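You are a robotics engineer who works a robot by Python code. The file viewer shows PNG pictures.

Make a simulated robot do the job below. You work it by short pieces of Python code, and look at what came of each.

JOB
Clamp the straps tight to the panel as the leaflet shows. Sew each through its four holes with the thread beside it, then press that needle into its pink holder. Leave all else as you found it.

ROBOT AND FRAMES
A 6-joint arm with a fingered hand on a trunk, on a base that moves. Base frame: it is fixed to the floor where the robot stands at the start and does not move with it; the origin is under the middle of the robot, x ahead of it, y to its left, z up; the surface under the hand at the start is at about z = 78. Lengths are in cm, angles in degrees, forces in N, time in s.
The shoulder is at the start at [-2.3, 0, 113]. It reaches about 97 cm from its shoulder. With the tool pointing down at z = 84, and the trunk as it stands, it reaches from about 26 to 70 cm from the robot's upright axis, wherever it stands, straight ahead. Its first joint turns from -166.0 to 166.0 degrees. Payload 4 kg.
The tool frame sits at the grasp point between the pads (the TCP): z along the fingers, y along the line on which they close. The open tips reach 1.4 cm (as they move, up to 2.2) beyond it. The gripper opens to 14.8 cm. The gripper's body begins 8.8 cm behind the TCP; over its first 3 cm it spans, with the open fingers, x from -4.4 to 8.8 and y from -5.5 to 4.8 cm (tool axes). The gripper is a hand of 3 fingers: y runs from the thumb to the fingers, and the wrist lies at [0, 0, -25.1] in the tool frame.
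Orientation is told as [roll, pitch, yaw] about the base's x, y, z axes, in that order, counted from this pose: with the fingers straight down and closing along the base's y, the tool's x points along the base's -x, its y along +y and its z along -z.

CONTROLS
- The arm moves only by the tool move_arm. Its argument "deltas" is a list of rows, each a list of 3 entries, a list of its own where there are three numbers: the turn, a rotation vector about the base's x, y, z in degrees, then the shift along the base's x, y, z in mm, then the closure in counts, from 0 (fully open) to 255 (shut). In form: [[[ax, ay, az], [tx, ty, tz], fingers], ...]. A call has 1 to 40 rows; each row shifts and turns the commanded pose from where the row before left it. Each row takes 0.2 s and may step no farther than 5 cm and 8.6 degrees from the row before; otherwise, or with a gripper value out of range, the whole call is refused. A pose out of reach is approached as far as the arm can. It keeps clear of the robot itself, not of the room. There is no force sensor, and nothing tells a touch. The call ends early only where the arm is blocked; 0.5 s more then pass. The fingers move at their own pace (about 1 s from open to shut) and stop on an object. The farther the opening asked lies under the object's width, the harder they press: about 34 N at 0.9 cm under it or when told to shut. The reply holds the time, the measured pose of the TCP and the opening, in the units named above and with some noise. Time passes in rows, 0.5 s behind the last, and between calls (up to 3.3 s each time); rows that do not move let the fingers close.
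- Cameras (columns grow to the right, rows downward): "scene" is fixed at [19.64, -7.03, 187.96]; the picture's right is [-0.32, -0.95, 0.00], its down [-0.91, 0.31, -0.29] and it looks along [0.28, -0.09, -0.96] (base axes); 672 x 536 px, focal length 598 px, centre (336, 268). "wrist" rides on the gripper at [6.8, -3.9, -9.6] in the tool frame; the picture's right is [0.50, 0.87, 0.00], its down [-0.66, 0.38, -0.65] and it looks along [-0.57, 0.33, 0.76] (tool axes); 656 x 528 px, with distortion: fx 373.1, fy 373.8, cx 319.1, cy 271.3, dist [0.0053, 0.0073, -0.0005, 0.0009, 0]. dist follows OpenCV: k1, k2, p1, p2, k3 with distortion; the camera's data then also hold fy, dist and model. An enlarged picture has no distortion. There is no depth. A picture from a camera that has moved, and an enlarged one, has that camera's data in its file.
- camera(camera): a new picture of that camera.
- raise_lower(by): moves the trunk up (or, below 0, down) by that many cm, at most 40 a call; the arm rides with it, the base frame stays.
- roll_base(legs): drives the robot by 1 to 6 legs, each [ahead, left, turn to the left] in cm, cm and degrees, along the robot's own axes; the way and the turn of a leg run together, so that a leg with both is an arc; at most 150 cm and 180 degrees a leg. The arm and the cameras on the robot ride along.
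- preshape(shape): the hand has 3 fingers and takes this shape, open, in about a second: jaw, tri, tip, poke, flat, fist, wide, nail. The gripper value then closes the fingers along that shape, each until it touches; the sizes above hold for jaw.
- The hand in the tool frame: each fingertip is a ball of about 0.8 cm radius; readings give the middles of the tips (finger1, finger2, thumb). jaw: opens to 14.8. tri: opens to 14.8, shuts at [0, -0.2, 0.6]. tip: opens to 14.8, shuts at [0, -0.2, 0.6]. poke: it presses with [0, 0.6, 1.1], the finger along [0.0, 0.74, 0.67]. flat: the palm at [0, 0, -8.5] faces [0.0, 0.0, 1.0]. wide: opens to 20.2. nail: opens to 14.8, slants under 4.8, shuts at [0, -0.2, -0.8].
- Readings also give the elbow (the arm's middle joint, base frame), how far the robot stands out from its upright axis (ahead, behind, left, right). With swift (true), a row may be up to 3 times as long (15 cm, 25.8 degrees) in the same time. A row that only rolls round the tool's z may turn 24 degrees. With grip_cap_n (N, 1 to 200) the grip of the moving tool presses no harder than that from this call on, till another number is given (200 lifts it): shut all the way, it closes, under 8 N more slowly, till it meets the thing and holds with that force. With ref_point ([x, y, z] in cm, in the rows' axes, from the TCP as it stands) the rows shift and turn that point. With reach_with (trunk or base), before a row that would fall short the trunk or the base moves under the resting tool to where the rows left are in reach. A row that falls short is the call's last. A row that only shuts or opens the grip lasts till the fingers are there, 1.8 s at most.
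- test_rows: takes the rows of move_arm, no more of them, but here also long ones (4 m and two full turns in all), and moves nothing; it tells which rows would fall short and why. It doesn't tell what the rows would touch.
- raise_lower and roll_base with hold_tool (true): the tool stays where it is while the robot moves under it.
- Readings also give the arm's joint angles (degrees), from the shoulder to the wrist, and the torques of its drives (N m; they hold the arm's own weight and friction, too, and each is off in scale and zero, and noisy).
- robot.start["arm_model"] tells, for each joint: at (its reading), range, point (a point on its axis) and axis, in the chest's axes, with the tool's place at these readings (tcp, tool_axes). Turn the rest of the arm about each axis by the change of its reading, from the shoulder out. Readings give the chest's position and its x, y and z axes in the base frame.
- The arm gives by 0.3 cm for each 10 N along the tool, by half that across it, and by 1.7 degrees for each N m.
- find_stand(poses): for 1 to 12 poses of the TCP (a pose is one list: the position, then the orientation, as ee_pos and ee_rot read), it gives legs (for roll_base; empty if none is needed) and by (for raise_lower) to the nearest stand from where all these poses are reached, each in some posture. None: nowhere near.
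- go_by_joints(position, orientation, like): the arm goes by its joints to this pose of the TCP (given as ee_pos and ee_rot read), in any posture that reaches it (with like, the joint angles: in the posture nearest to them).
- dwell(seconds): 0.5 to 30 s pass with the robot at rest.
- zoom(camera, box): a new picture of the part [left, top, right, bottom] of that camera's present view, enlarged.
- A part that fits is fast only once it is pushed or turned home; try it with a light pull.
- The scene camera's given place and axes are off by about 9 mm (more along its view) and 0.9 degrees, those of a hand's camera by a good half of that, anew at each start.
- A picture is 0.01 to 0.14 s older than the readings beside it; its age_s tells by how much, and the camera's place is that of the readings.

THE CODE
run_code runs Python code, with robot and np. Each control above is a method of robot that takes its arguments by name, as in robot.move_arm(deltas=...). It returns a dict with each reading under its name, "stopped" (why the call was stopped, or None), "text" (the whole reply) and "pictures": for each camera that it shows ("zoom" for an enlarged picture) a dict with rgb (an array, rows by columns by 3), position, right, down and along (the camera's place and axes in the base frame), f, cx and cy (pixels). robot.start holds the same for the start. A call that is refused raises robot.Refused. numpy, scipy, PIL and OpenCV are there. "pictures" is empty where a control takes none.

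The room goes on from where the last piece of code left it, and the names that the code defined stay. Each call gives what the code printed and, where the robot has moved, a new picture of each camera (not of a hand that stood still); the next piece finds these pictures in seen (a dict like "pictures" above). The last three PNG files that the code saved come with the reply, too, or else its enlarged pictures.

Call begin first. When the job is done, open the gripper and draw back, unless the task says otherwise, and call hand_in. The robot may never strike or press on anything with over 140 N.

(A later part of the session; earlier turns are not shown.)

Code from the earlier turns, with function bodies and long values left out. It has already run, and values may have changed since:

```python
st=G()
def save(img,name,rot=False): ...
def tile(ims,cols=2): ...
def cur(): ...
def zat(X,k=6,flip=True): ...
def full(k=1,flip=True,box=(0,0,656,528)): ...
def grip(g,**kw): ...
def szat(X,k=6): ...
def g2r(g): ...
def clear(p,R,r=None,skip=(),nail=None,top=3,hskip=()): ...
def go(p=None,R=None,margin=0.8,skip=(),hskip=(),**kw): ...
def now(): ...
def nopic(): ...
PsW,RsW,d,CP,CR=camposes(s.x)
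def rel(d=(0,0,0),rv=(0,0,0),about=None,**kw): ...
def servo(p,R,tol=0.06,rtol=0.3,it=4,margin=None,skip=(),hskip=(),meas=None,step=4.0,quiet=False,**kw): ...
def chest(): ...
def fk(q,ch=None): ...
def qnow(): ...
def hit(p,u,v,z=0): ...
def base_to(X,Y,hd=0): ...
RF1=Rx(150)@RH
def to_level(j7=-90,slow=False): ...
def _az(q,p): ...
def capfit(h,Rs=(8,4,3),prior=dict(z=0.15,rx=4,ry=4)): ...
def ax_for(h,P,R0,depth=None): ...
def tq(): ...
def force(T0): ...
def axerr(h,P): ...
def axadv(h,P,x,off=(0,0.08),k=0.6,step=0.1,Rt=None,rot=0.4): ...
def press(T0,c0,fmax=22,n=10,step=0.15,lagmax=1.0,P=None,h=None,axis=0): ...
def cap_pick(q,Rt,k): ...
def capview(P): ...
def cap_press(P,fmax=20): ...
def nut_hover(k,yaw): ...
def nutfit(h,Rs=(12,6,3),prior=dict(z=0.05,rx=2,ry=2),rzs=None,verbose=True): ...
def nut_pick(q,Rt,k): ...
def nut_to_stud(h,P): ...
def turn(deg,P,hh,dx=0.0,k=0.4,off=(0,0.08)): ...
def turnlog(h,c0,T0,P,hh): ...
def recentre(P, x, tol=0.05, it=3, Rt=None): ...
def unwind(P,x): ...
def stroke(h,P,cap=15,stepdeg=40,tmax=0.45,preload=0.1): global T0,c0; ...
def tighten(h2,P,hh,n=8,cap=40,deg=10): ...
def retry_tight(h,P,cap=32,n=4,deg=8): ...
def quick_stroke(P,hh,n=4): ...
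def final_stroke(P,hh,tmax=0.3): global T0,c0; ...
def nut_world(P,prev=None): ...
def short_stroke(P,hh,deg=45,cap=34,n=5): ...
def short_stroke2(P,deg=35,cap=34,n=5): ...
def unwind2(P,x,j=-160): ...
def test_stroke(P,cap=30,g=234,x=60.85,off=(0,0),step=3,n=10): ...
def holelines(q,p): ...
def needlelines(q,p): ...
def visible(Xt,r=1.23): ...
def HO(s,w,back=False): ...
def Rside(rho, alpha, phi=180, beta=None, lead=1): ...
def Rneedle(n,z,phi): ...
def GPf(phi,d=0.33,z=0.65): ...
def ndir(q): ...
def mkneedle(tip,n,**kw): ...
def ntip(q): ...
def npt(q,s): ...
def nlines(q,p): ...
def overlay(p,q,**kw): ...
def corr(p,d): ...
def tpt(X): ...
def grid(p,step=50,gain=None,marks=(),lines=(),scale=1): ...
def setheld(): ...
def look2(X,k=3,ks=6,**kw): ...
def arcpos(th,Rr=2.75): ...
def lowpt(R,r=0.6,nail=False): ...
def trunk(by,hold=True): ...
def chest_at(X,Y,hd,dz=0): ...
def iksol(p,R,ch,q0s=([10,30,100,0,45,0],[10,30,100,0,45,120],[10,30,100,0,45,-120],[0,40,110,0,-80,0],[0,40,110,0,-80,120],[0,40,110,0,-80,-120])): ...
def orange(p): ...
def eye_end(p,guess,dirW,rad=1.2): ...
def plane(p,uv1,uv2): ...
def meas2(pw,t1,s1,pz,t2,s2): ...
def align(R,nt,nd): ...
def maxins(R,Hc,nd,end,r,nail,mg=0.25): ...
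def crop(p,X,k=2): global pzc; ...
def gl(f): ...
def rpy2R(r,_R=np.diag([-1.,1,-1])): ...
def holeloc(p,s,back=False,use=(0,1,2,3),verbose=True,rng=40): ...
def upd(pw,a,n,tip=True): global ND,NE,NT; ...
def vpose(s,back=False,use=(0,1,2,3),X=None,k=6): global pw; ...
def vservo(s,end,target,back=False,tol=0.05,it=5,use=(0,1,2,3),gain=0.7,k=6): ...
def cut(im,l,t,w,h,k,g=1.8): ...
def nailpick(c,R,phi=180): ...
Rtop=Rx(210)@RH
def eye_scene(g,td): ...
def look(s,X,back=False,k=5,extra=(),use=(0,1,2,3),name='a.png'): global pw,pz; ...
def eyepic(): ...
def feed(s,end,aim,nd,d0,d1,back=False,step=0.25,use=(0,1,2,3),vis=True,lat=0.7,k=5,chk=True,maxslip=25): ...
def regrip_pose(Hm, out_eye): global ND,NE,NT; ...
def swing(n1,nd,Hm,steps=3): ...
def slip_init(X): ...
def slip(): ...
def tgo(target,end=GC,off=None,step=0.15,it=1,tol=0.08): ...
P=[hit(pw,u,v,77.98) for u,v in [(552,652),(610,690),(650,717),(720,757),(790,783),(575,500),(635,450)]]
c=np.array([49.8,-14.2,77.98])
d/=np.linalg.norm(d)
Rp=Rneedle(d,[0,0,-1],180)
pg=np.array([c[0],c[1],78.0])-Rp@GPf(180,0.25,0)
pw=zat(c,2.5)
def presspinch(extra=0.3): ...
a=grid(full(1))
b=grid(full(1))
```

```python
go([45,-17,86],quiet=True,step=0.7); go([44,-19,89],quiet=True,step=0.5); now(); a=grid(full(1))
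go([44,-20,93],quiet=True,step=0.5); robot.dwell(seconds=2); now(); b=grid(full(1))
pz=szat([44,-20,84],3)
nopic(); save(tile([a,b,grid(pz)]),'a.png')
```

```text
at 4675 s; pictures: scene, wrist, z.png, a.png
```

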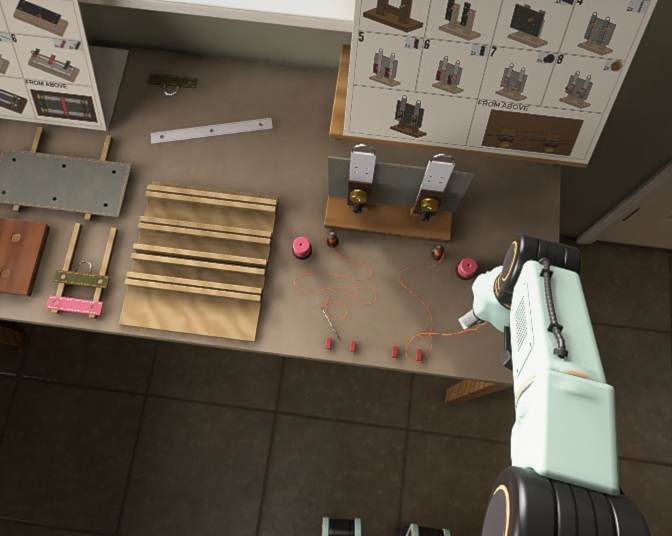

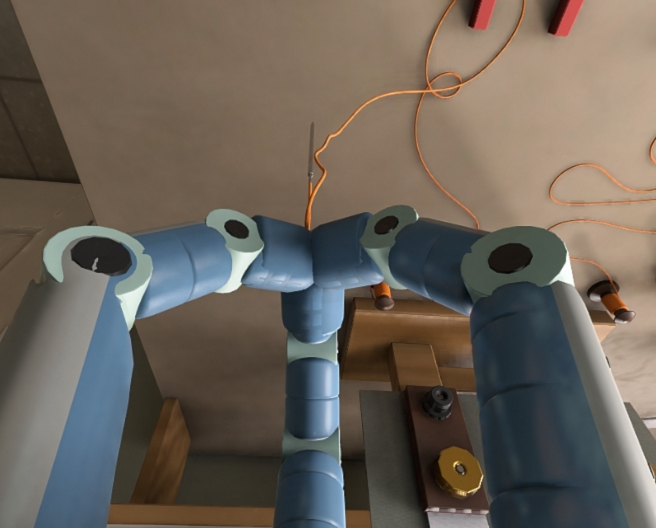

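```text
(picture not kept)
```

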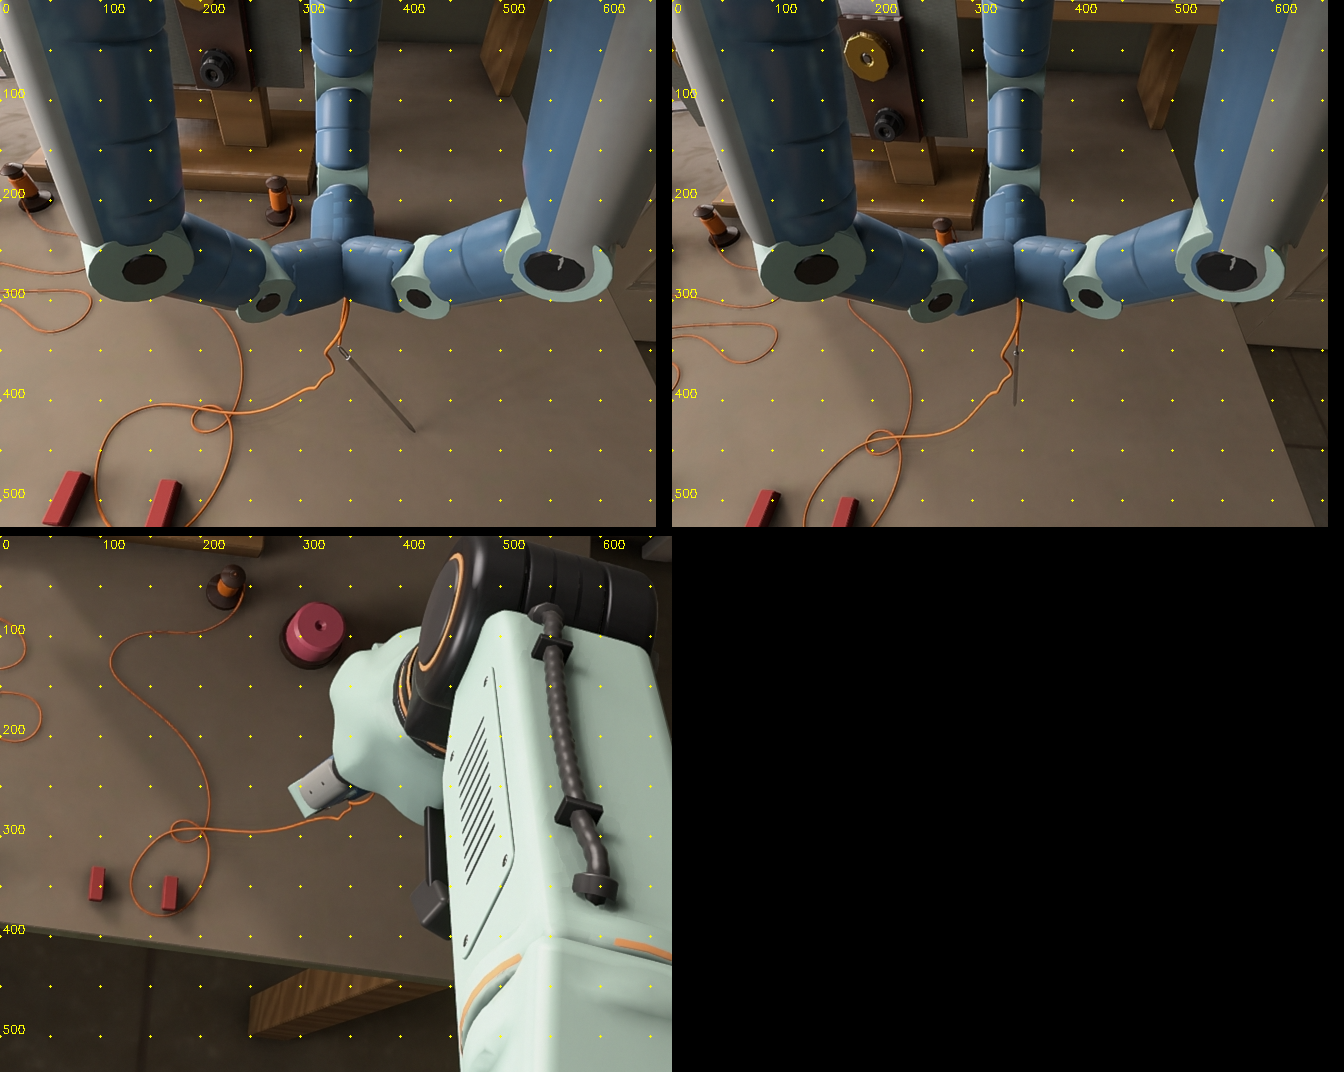

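```python
go([42,-15,100],quiet=True,step=1); go([41,-13,112],quiet=True,step=1); robot.dwell(seconds=1); now(); a=grid(full(1))
go([41,-13,119],quiet=True,step=1); robot.dwell(seconds=1); now(); b=grid(full(1))
pw=zat(st.tp-[0,0,10],3)
nopic(); save(tile([a,b,grid(pw)]),'a.png')
```

```text
at 4690 s; pictures: scene, wrist, z.png, a.png
```

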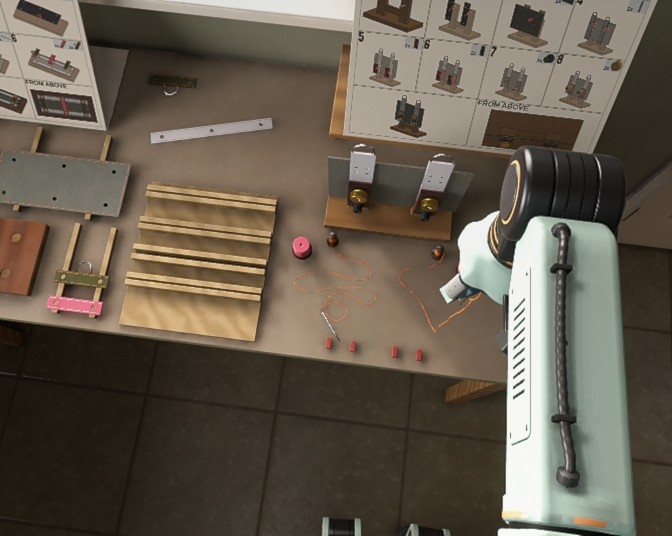

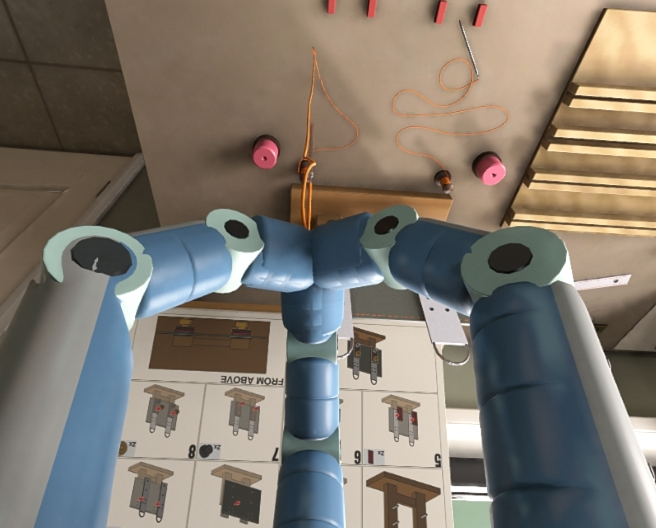

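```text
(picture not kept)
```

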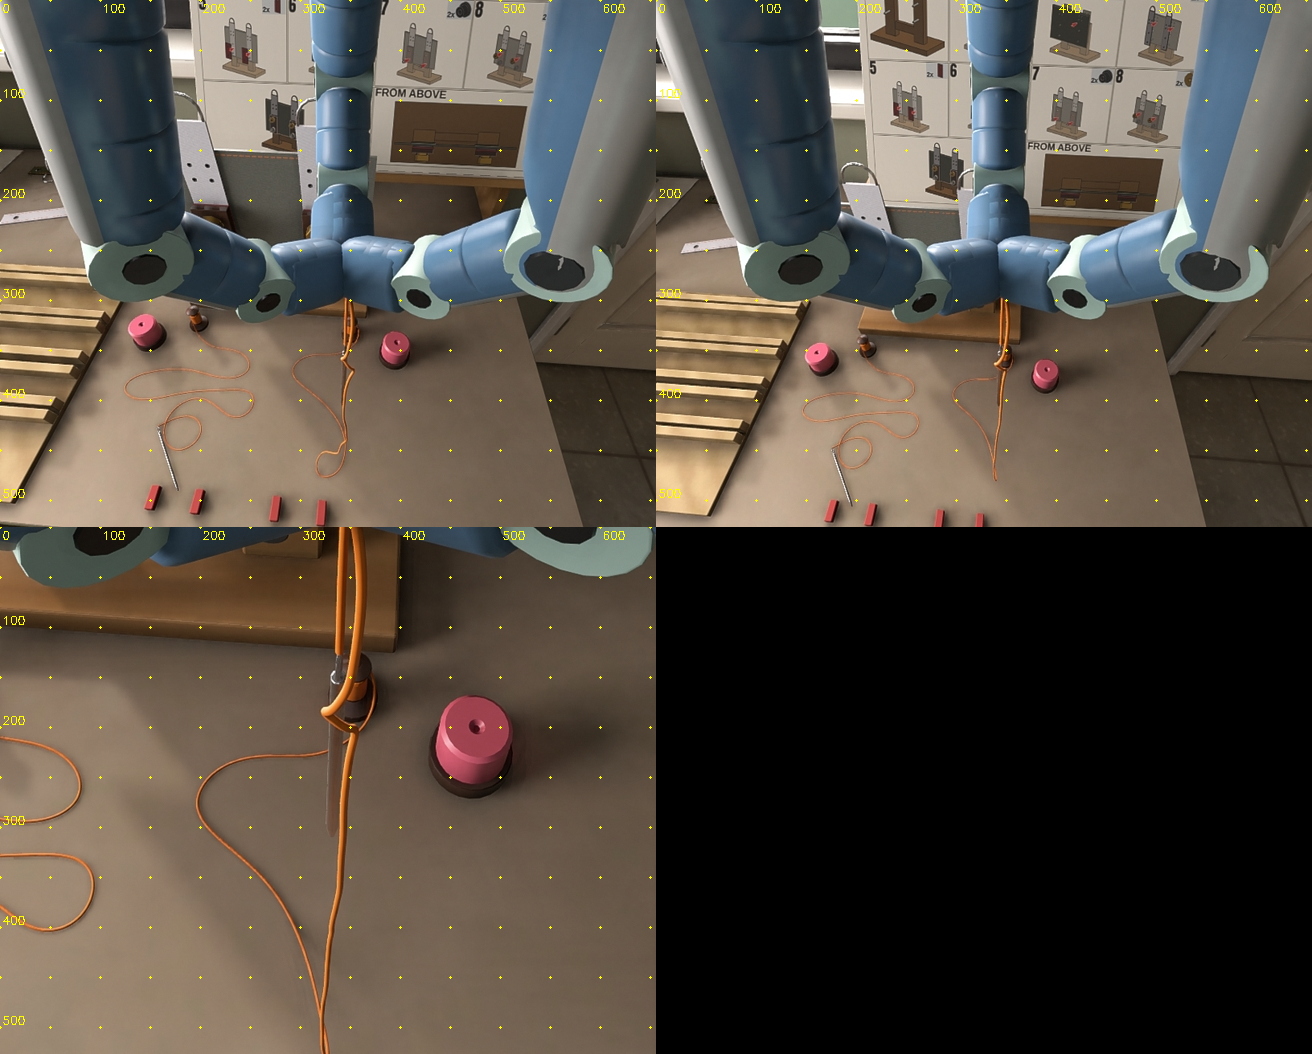

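```python
go([43,-17,104],quiet=True,step=1); now(); print(qnow())
for R_,nm in((RF1,'RF1'),(Rtop,'Rtop')):
    for ch,p in ((chest_at(-24,-20,0,-20),[33.7,-20,78]),(chest_at(-24,-20,0,-20),[29,-20,78]),(chest_at(-24,-20,0,-20),[40,-20,90]),(chest_at(-6.5,-13,0,0),[55,-10,97.5])):
        print(nm,p,iksol(np.array(p,float),R_,ch))
for q in ([0,5,119,0,32,-66],[0,32,135,0,-80,-66]):
    t,Rt=fk(np.array(q,float))[:2]; print(t.round(1),Rt.round(2))
```

```text
[  6.9  18.8  90.7   1.3  61.8 -69.8]
RF1 [33.7, -20, 78] [([0.0, 40.0, 129.0, 180.0, 88.0, -120.0], -16), ([0.0, 40.0, 129.0, -0.0, -88.0, 60.0], 18)]
RF1 [29, -20, 78] [([0.0, 39.0, 137.0, 180.0, 95.0, -120.0], -16), ([0.0, 39.0, 137.0, -0.0, -95.0, 60.0], 10)]
RF1 [40, -20, 90] [([0.0, 25.0, 121.0, 180.0, 65.0, -120.0], -16), ([0.0, 25.0, 121.0, -0.0, -65.0, 60.0], 26)]
RF1 [55, -10, 97.5] [([-4.0, 42.0, 122.0, -176.0, 83.0, -121.0], -12), ([-4.0, 42.0, 122.0, 4.0, -82.0, 59.0], 25)]
Rtop [33.7, -20, 78] [([0.0, 40.0, 129.0, 180.0, 88.0, -60.0], -16), ([0.0, 40.0, 129.0, -0.0, -88.0, 120.0], 18)]
Rtop [29, -20, 78] [([0.0, 39.0, 137.0, 180.0, 95.0, -60.0], -16), ([0.0, 39.0, 137.0, -0.0, -95.0, 120.0], 10)]
Rtop [40, -20, 90] [([0.0, 25.0, 121.0, 180.0, 65.0, -60.0], -16), ([0.0, 25.0, 121.0, -0.0, -65.0, 120.0], 26)]
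Rtop [55, -10, 97.5] [([-4.0, 42.0, 122.0, -176.0, 83.0, -61.0], -12), ([-4.0, 42.0, 122.0, 4.0, -82.0, 119.0], 25)]
[ 37.4 -11.4 101.1] [[-0.89  0.36  0.27]
 [ 0.38  0.93  0.01]
 [-0.24  0.11 -0.96]]
[ 48.9 -11.   99.7] [[-0.1   0.01  0.99]
 [ 0.4   0.91  0.04]
 [-0.91  0.4  -0.1 ]]
at 4697 s; pictures: scene, wrist
```

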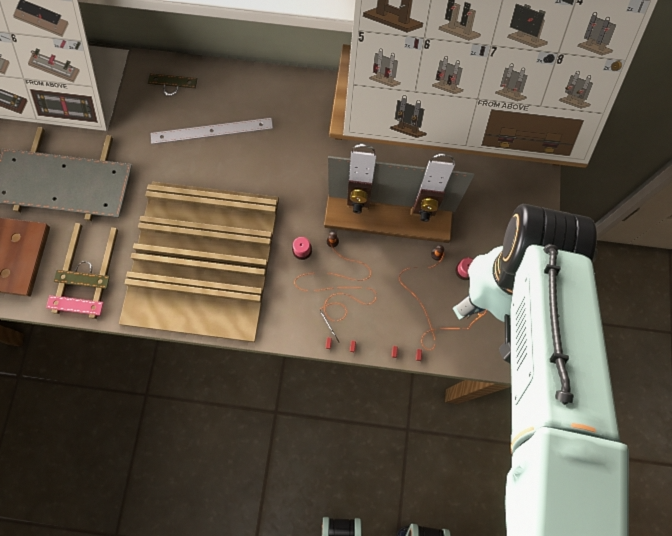

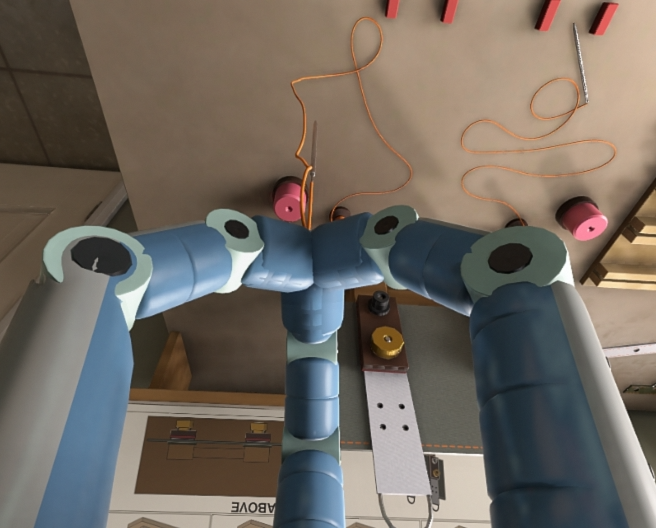

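```python
to_level(60,slow=True)
go([48,-18,99],RF1,quiet=True,step=1.5); now(); a=grid(full(1))
go([56,-22,101],RF1,quiet=True,step=1.5)
base_to(-24,-20,0); print(st.tp.round(2))
go([42,-21,97],RF1,quiet=True,step=1.5); now()
trunk(-20); b=grid(full(1))
nopic(); save(tile([a,b]),'a.png')
```

```text
t 4705.7 W [ 37.34 -11.4  101.13] [ 15.2  -1.3 -83.1] w 0.01 J [0, 5, 119, 0, 32, -5]
t 4711.4 W [ 48.87 -10.92  99.8 ] [ 78.9  59.7 -97.3] w 0.01 J [0, 32, 135, 0, -80, 60]
base [-23.71 -19.86   0.  ] 2.4800000000000004 None
[ 39.12 -28.65 101.02]
trunk None [-5.7, 26.0] [ 41.84 -21.04  96.94] [4.2, 11.8, 0.0, 118.2, -2.3, -53.7, 62.5]
at 4728 s; pictures: scene, wrist, z.png, a.png
```

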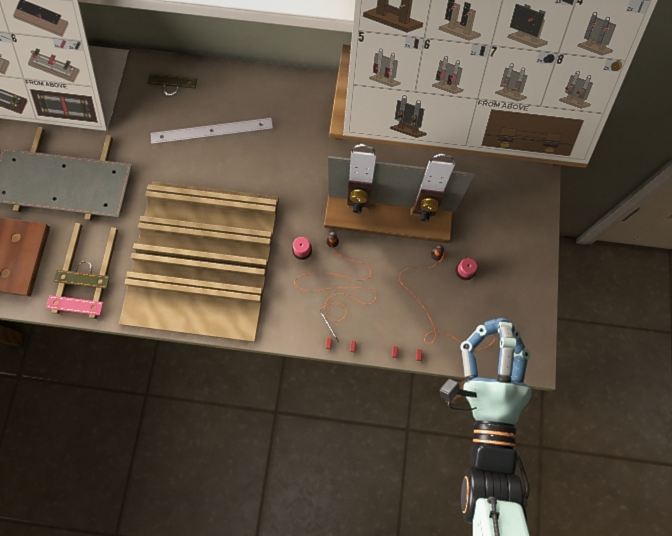

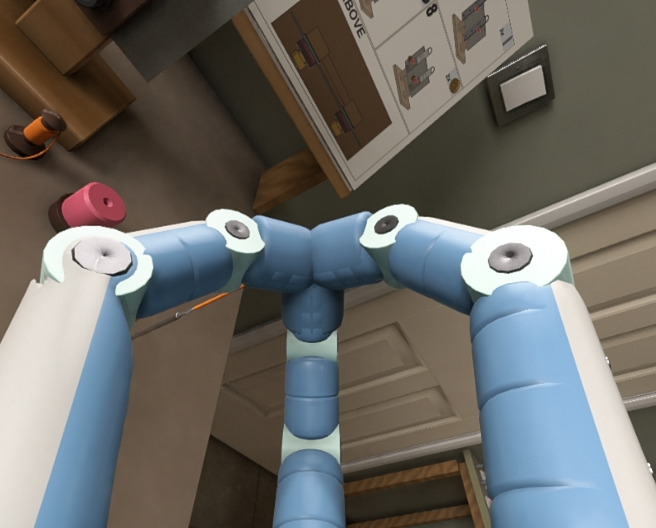

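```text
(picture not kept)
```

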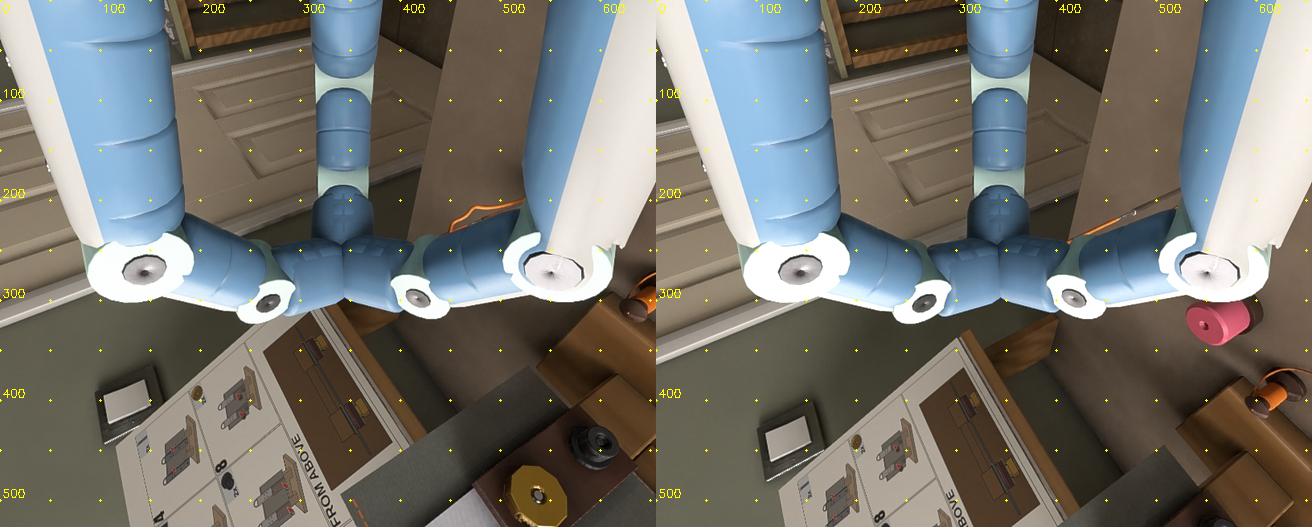

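```python
go([40,-20,92],RF1,quiet=True,step=1); robot.dwell(seconds=1); now()
pw=zat(st.tp-[0,0,5],2.5); pz=szat(st.tp-[0,0,6],5)
mk=[st.tp-[0,0,k] for k in (3,4,5,6)]
nopic(); save(tile([grid(pw,marks=mk),grid(pz,marks=mk)]),'a.png'); print(st.tp)
```

```text
[ 40.099 -19.939  92.025]
at 4735 s; pictures: scene, wrist, z.png, a.png
```

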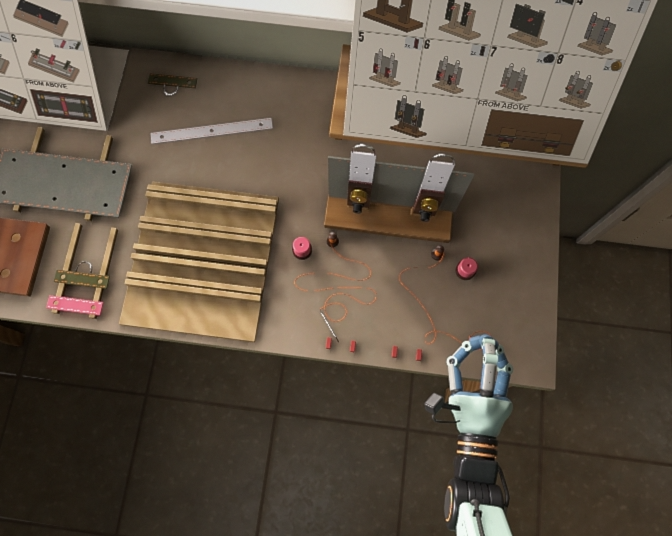

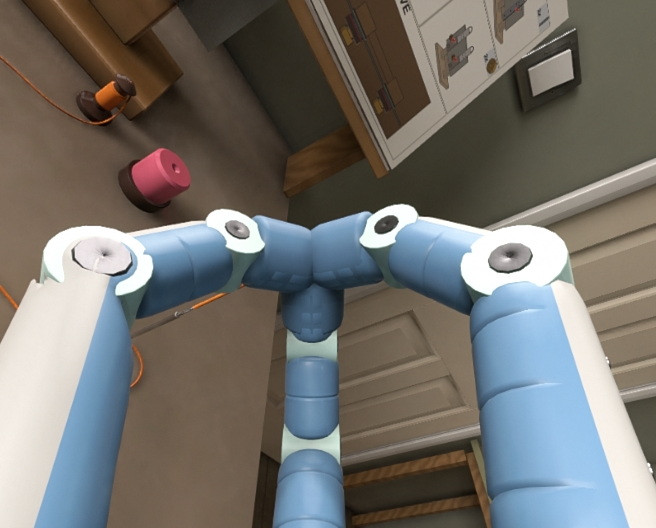

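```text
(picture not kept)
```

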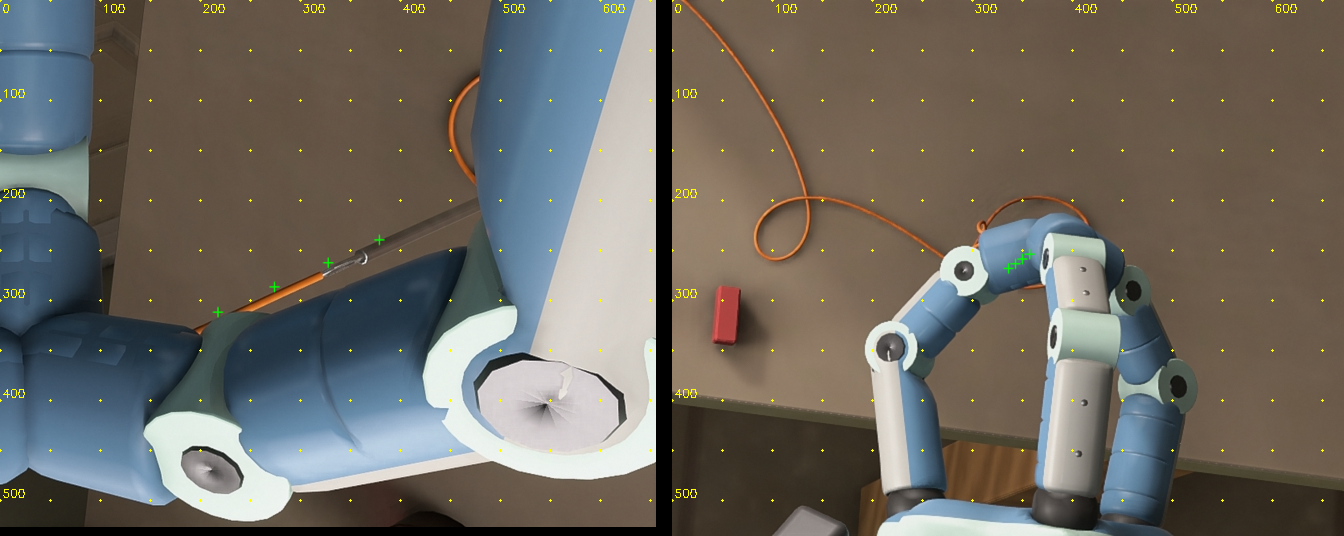

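```python
Lh=4.85; Y0=-26.; Xt=39.75
go([Xt,Y0,91.2],RF1,quiet=True,step=1); robot.dwell(seconds=1.0)
servo([Xt-0.1,Y0,77.9+7.1+Lh+0.25],RF1,tol=0.1,it=2)
ims=[]
off=cur()[0]-st.tp
for th in (15,30,45):
    p=np.array([Xt-7.1*np.sin(np.radians(th))-0.3,Y0,77.95+7.1*np.cos(np.radians(th))+Lh])
    go(p+off,quiet=True,step=0.4)
now(); pw=zat([37,Y0,80],2); pz=szat([37,Y0,79],5)
mk=[[Xt,Y0,77.95],[Xt-5.02,Y0,82.97]]
nopic(); save(tile([grid(pw,marks=mk),grid(pz,marks=mk)]),'a.png'); print(st.tp)
```

```text
servo 2 at [ 39.64 -26.12  90.18] err [ 0.01  0.12 -0.08] [ 0.04 -0.17 -0.04] w 0.01
[ 34.479 -25.987  87.82 ]
at 4751 s; pictures: scene, wrist, z.png, a.png
```

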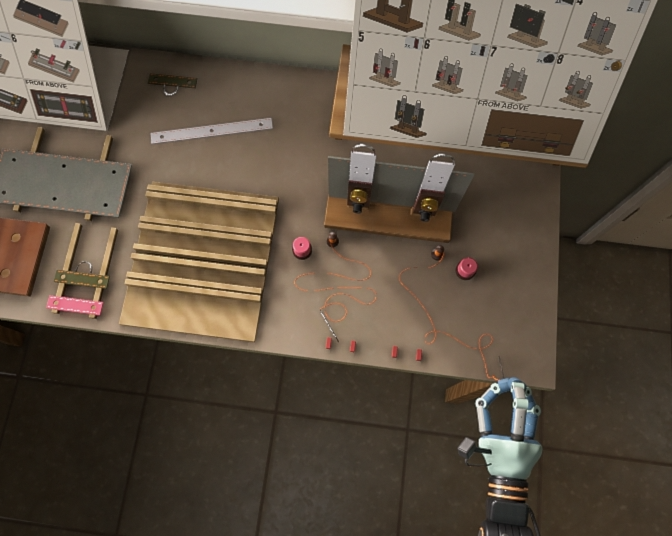

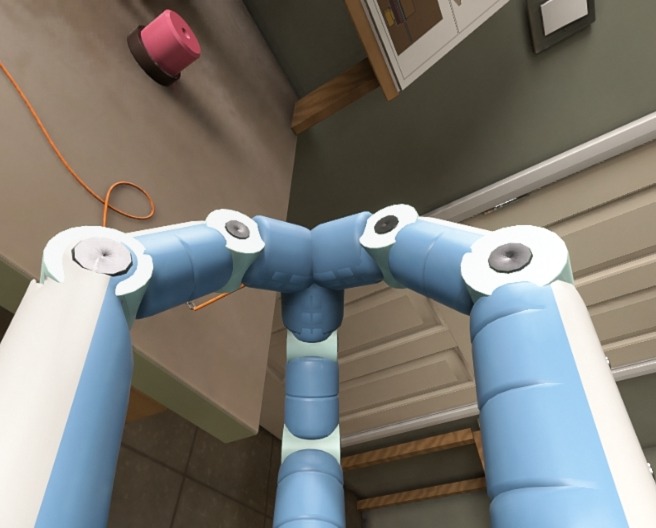

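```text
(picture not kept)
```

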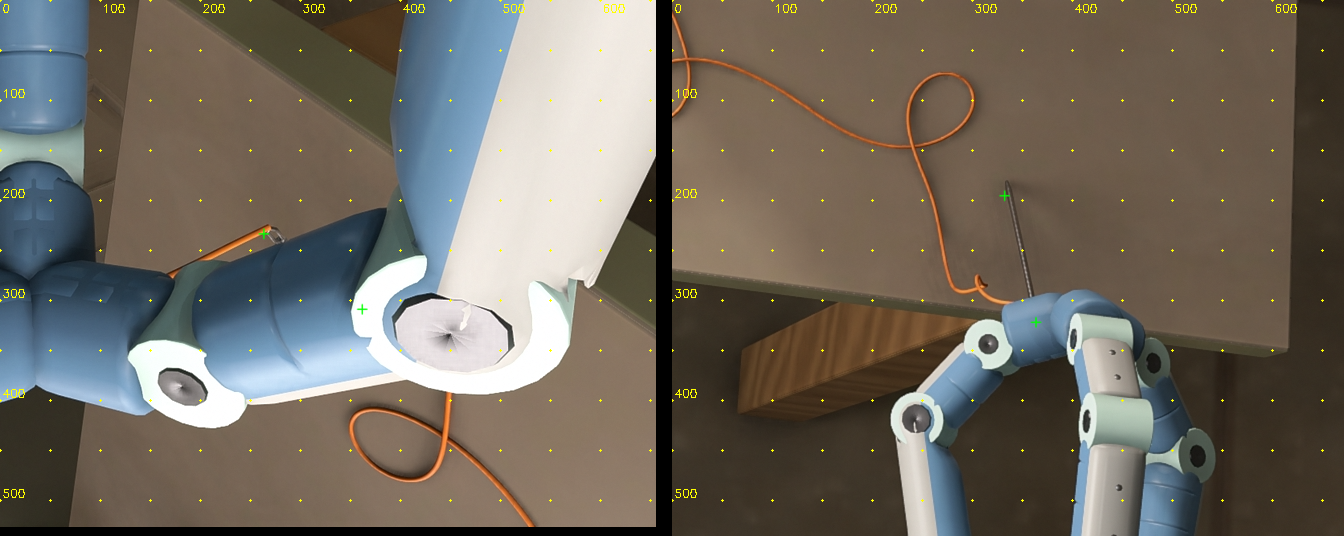

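```python
for th in (60,75,85):
    p=np.array([Xt-7.1*np.sin(np.radians(th))-0.4,Y0,77.95+7.1*np.cos(np.radians(th))+Lh])
    go(p+off,quiet=True,step=0.4)
E=np.array([32.85,Y0,78.05])
for ps in (15,35,55,70):
    p=E+(Lh-0.1)*np.array([-np.sin(np.radians(ps)),0,np.cos(np.radians(ps))])
    go(p+off,quiet=True,step=0.5)
now(); pw=zat([34,Y0,78],2); pz=szat([35,Y0,78],6)
mk=[E,E+[7.1,0,0],[35.5,Y0,77.9]]
nopic(); save(tile([grid(pw,marks=mk),grid(pz,marks=mk)]),'a.png'); print(st.tp)
```

```text
[ 28.63  -25.955  79.603]
at 4764 s; pictures: scene, wrist, z.png, a.png
```

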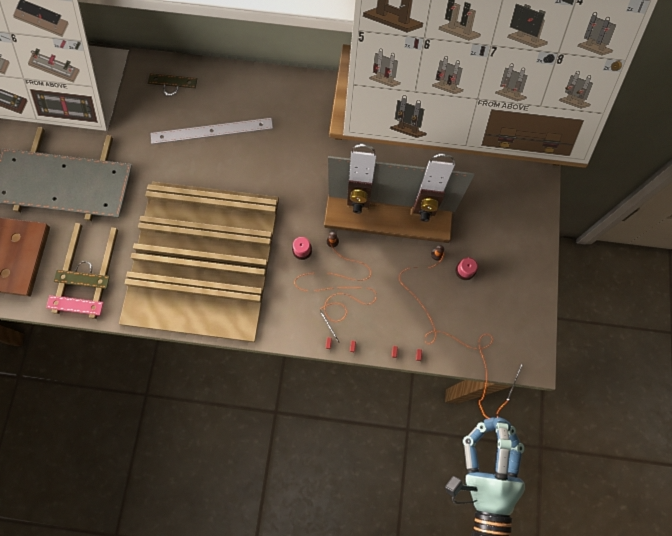

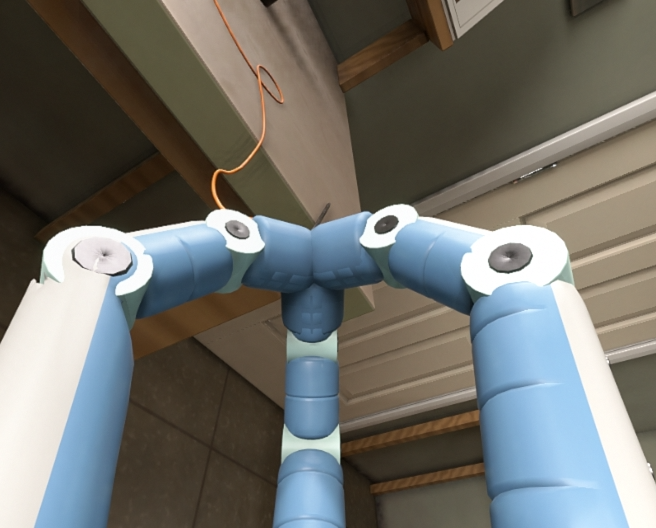

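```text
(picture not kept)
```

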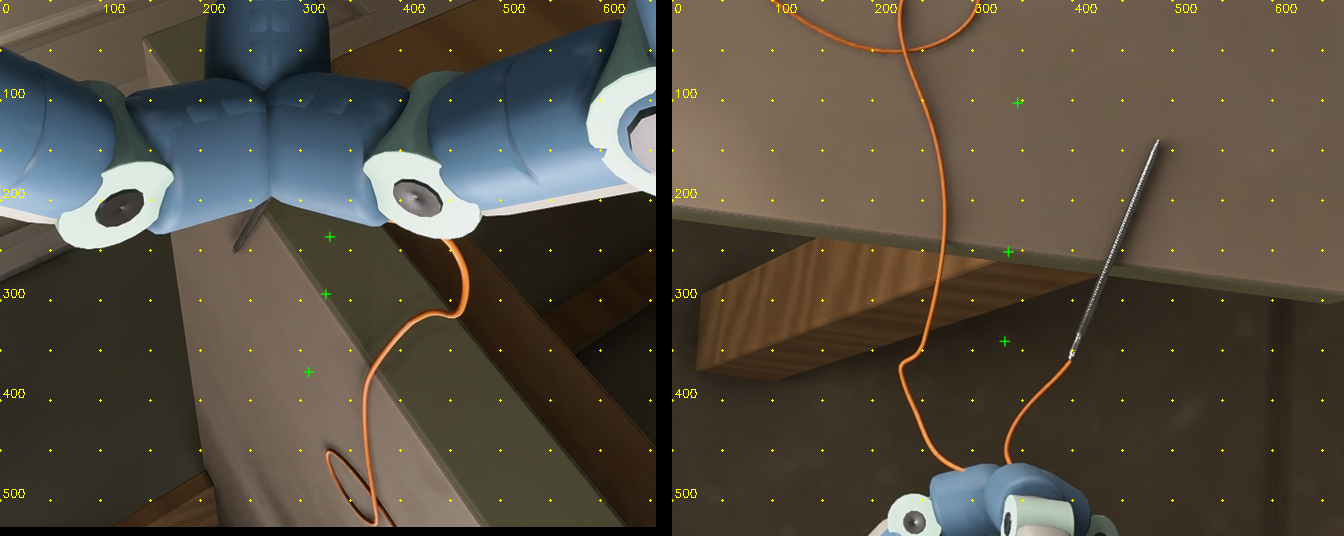

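```python
print(hit(pz,1071-672,357,78.02).round(2),hit(pz,1158-672,141,78.02).round(2))
pz=szat([35,-27,78],6); a=grid(pz)
go(np.array([30.3,-24.0,80.0])+off,quiet=True,step=0.5)
pz=szat([35,-27,78],6); b=grid(pz)
go(np.array([30.6,-22.8,80.0])+off,quiet=True,step=0.5); now()
pz=szat([35,-27,78],6)
nopic(); save(tile([a,b,grid(pz,marks=[[33,-26,78],[35.5,-26,77.9]])]),'a.png')
```

```text
[ 32.64 -27.99  78.02] [ 39.35 -30.28  78.02]
at 4771 s; pictures: scene, wrist, z.png, a.png
```

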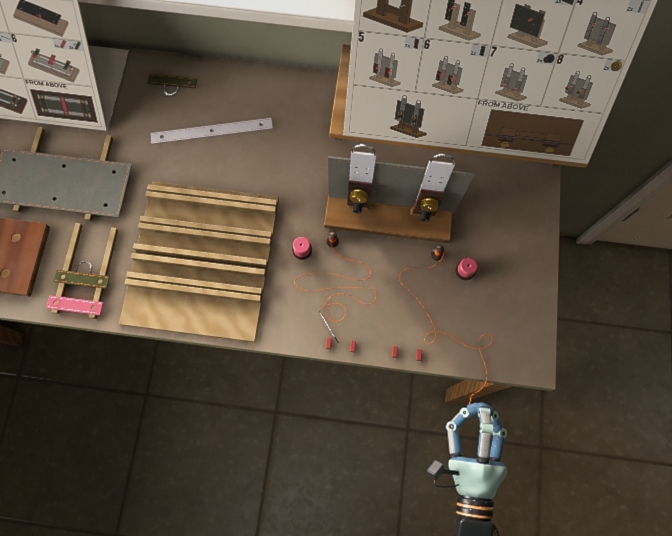

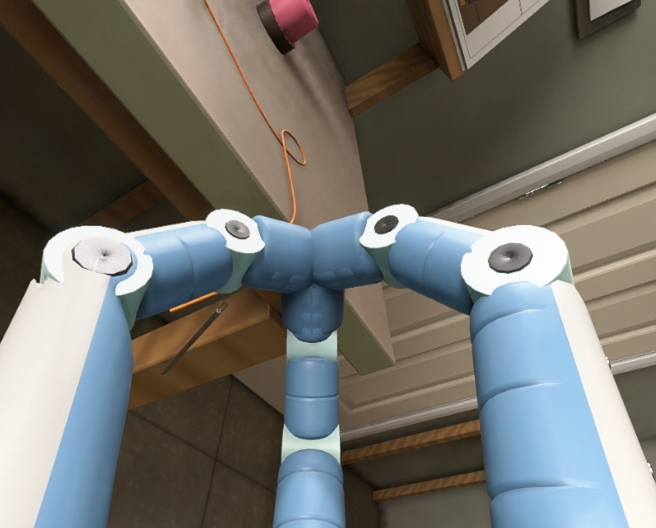

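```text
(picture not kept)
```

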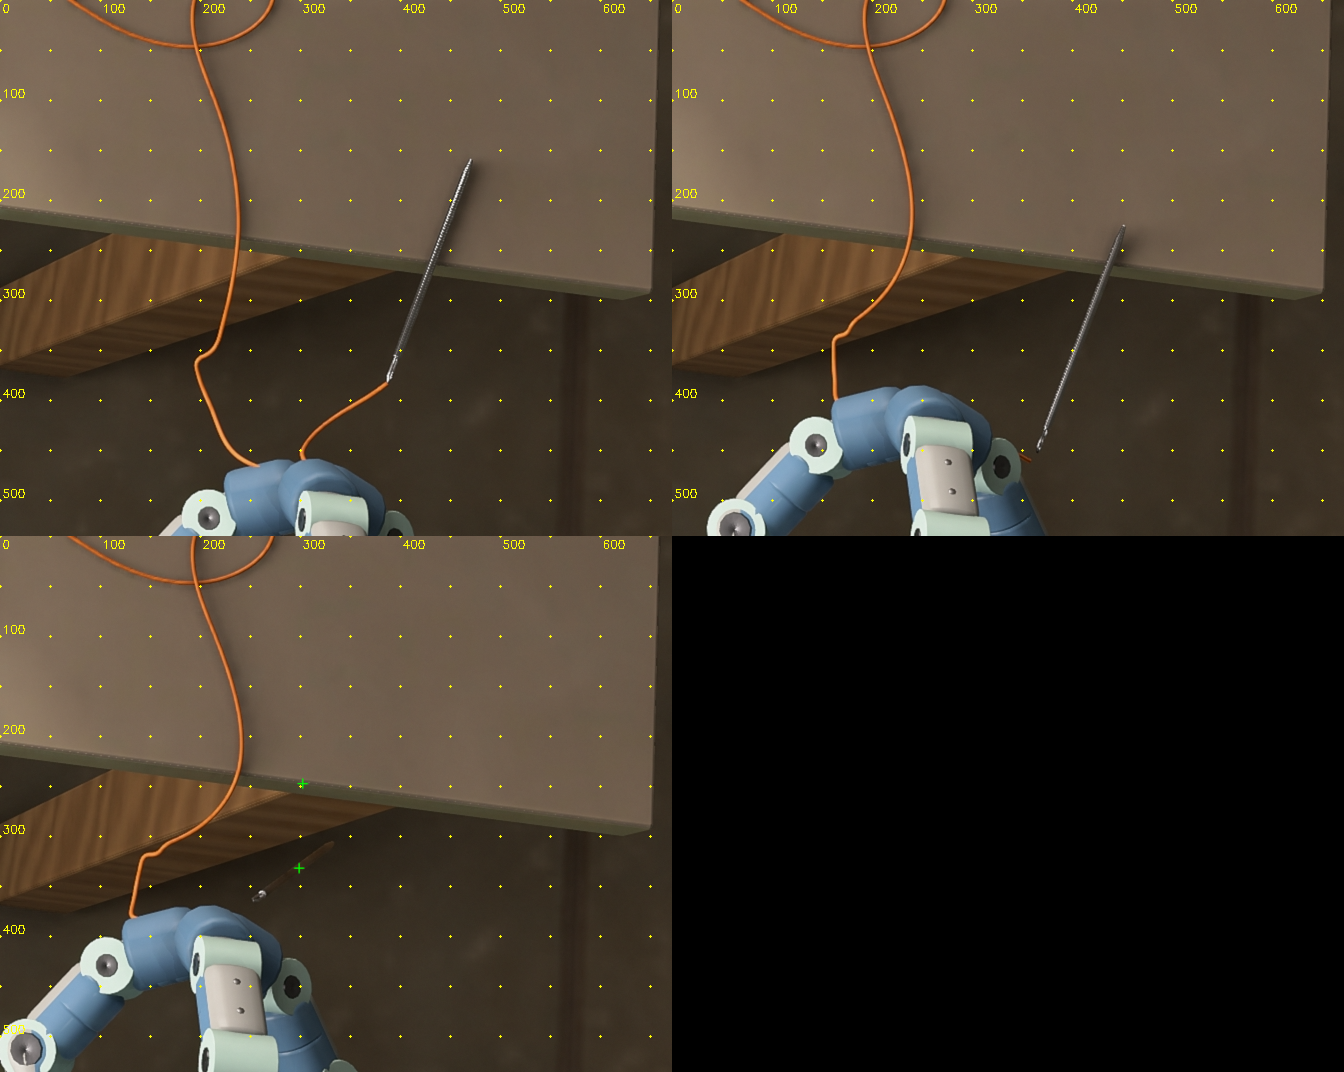

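```python
robot.dwell(seconds=2); now()
pw=zat(st.tp-[0,0,6],2); nopic(); save(grid(pw),'a.png')
```

```text
at 4777 s; pictures: scene, wrist, z.png, a.png
```

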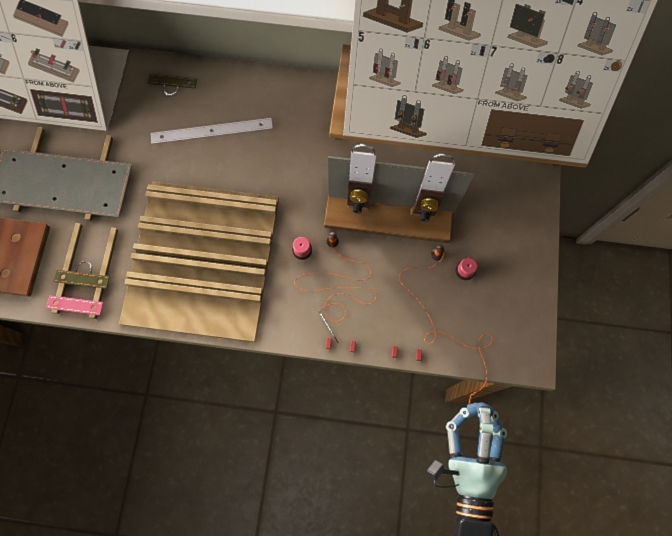

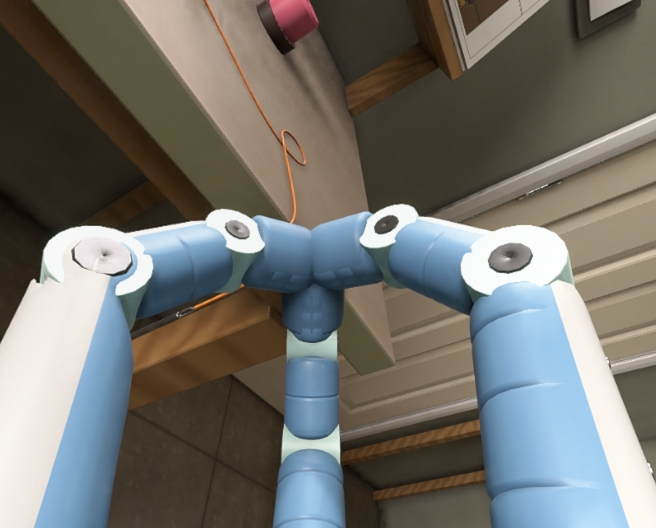

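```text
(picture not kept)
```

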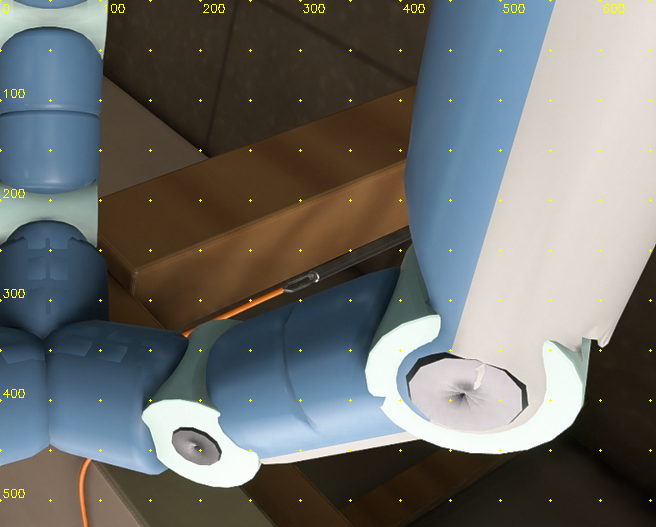

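```python
go(np.array([30.6,-22.8,92.0])+off,quiet=True,step=1)
Y0=-27.; Xt=40.1
go(np.array([Xt,Y0,91.2])+off,quiet=True,step=1); robot.dwell(seconds=2.0)
servo([Xt-0.1,Y0,77.9+7.1+Lh+0.25],RF1,tol=0.1,it=2)
off=cur()[0]-st.tp
for th in (15,30,45,60,72):
    p=np.array([Xt-7.1*np.sin(np.radians(th))-0.1,Y0,77.95+7.1*np.cos(np.radians(th))+Lh])
    go(p+off,quiet=True,step=0.5)
now(); pw=zat([35,Y0,80],2); pz=szat([37,Y0,79],6)
mk=[[Xt,Y0,77.95],[Xt-6.75,Y0,80.15],[35.5,Y0,77.9]]
nopic(); save(tile([grid(pw,marks=mk),grid(pz,marks=mk)]),'a.png'); print(st.tp)
```

```text
servo 1 at [ 39.94 -27.01  90.04] err [0.06 0.01 0.06] [-0.05 -0.18 -0.04] w 0.01
[ 33.088 -26.891  84.973]
at 4798 s; pictures: scene, wrist, z.png, a.png
```

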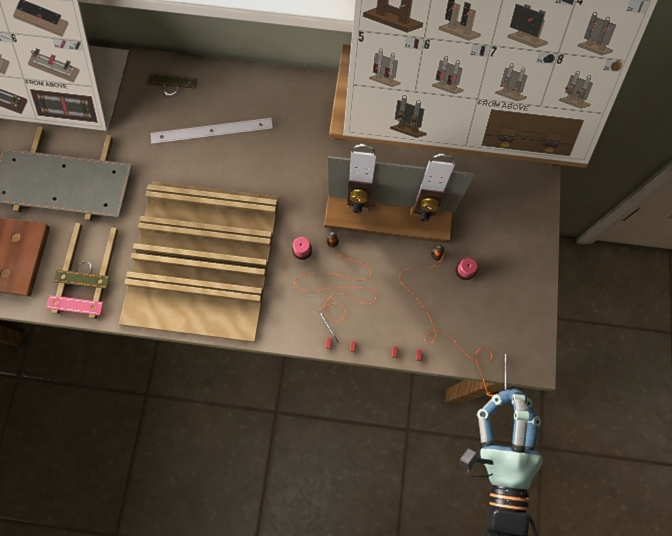

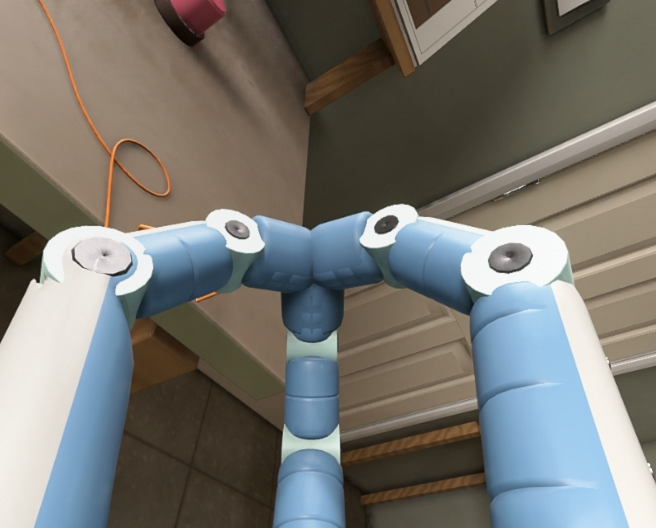

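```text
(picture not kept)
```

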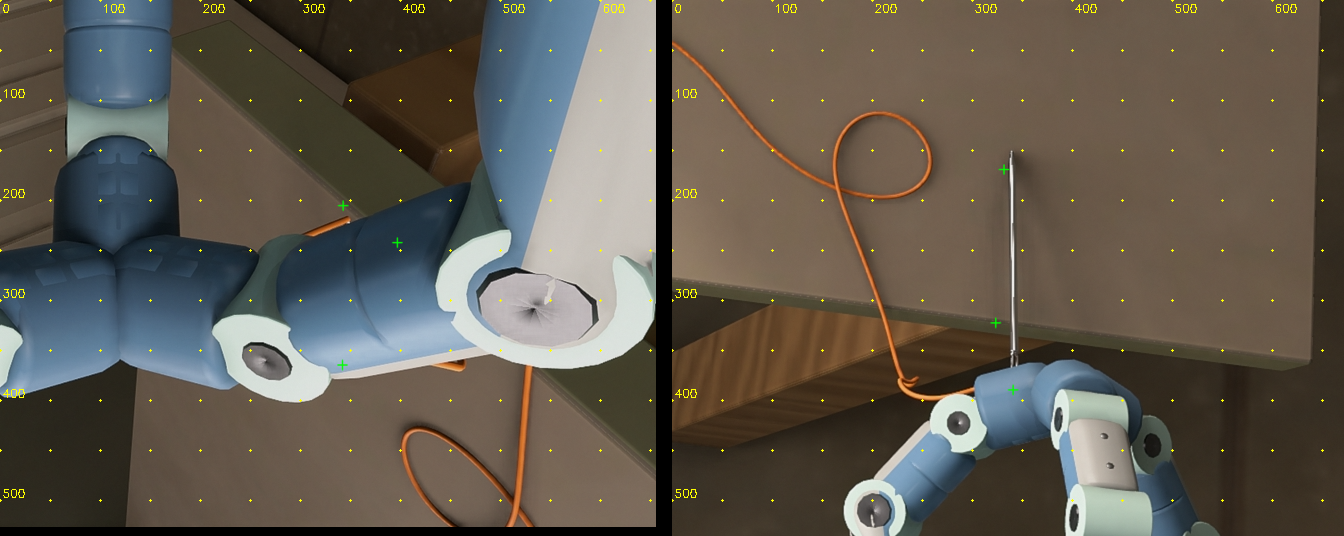

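```python
print(hit(pz,1011-672,151,77.95).round(2))
ims=[]
for dx,dz in ((-0.6,-0.5),(-0.5,-0.2)):
    rel([dx,0,dz],step=0.3); robot.dwell(seconds=0.5); pz=szat([37,Y0,79],6); ims.append(grid(pz,marks=[[40.2,Y0,77.95]]))
now(); nopic(); save(tile(ims),'a.png'); print(st.tp)
```

```text
[ 40.67 -27.2   77.95]
[ 31.989 -26.948  84.278]
at 4805 s; pictures: scene, wrist, z.png, a.png
```

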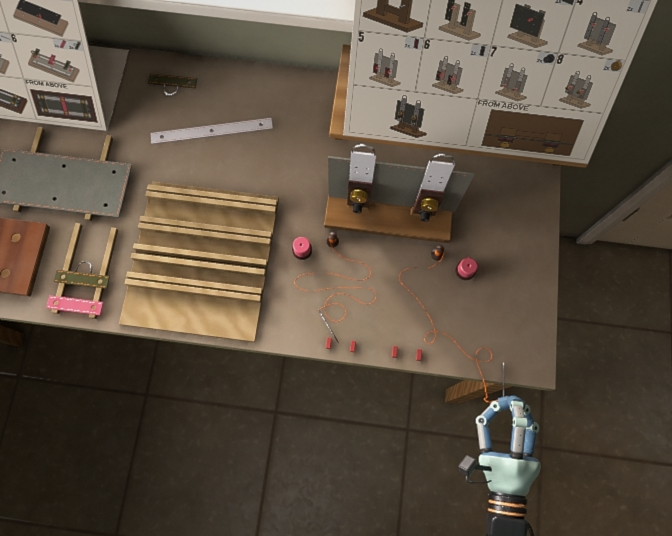

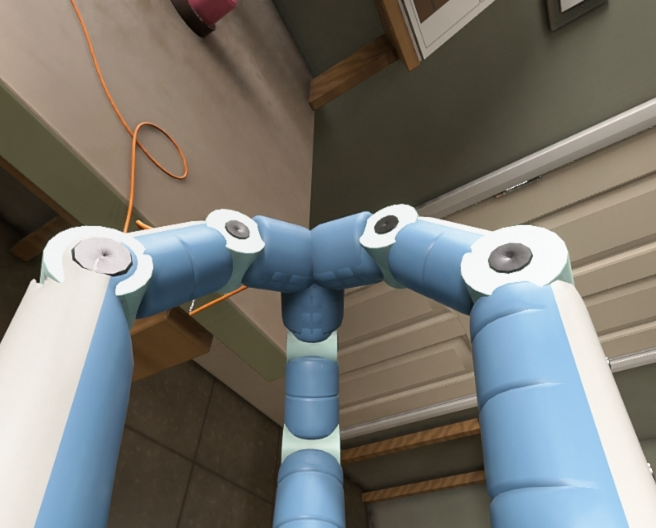

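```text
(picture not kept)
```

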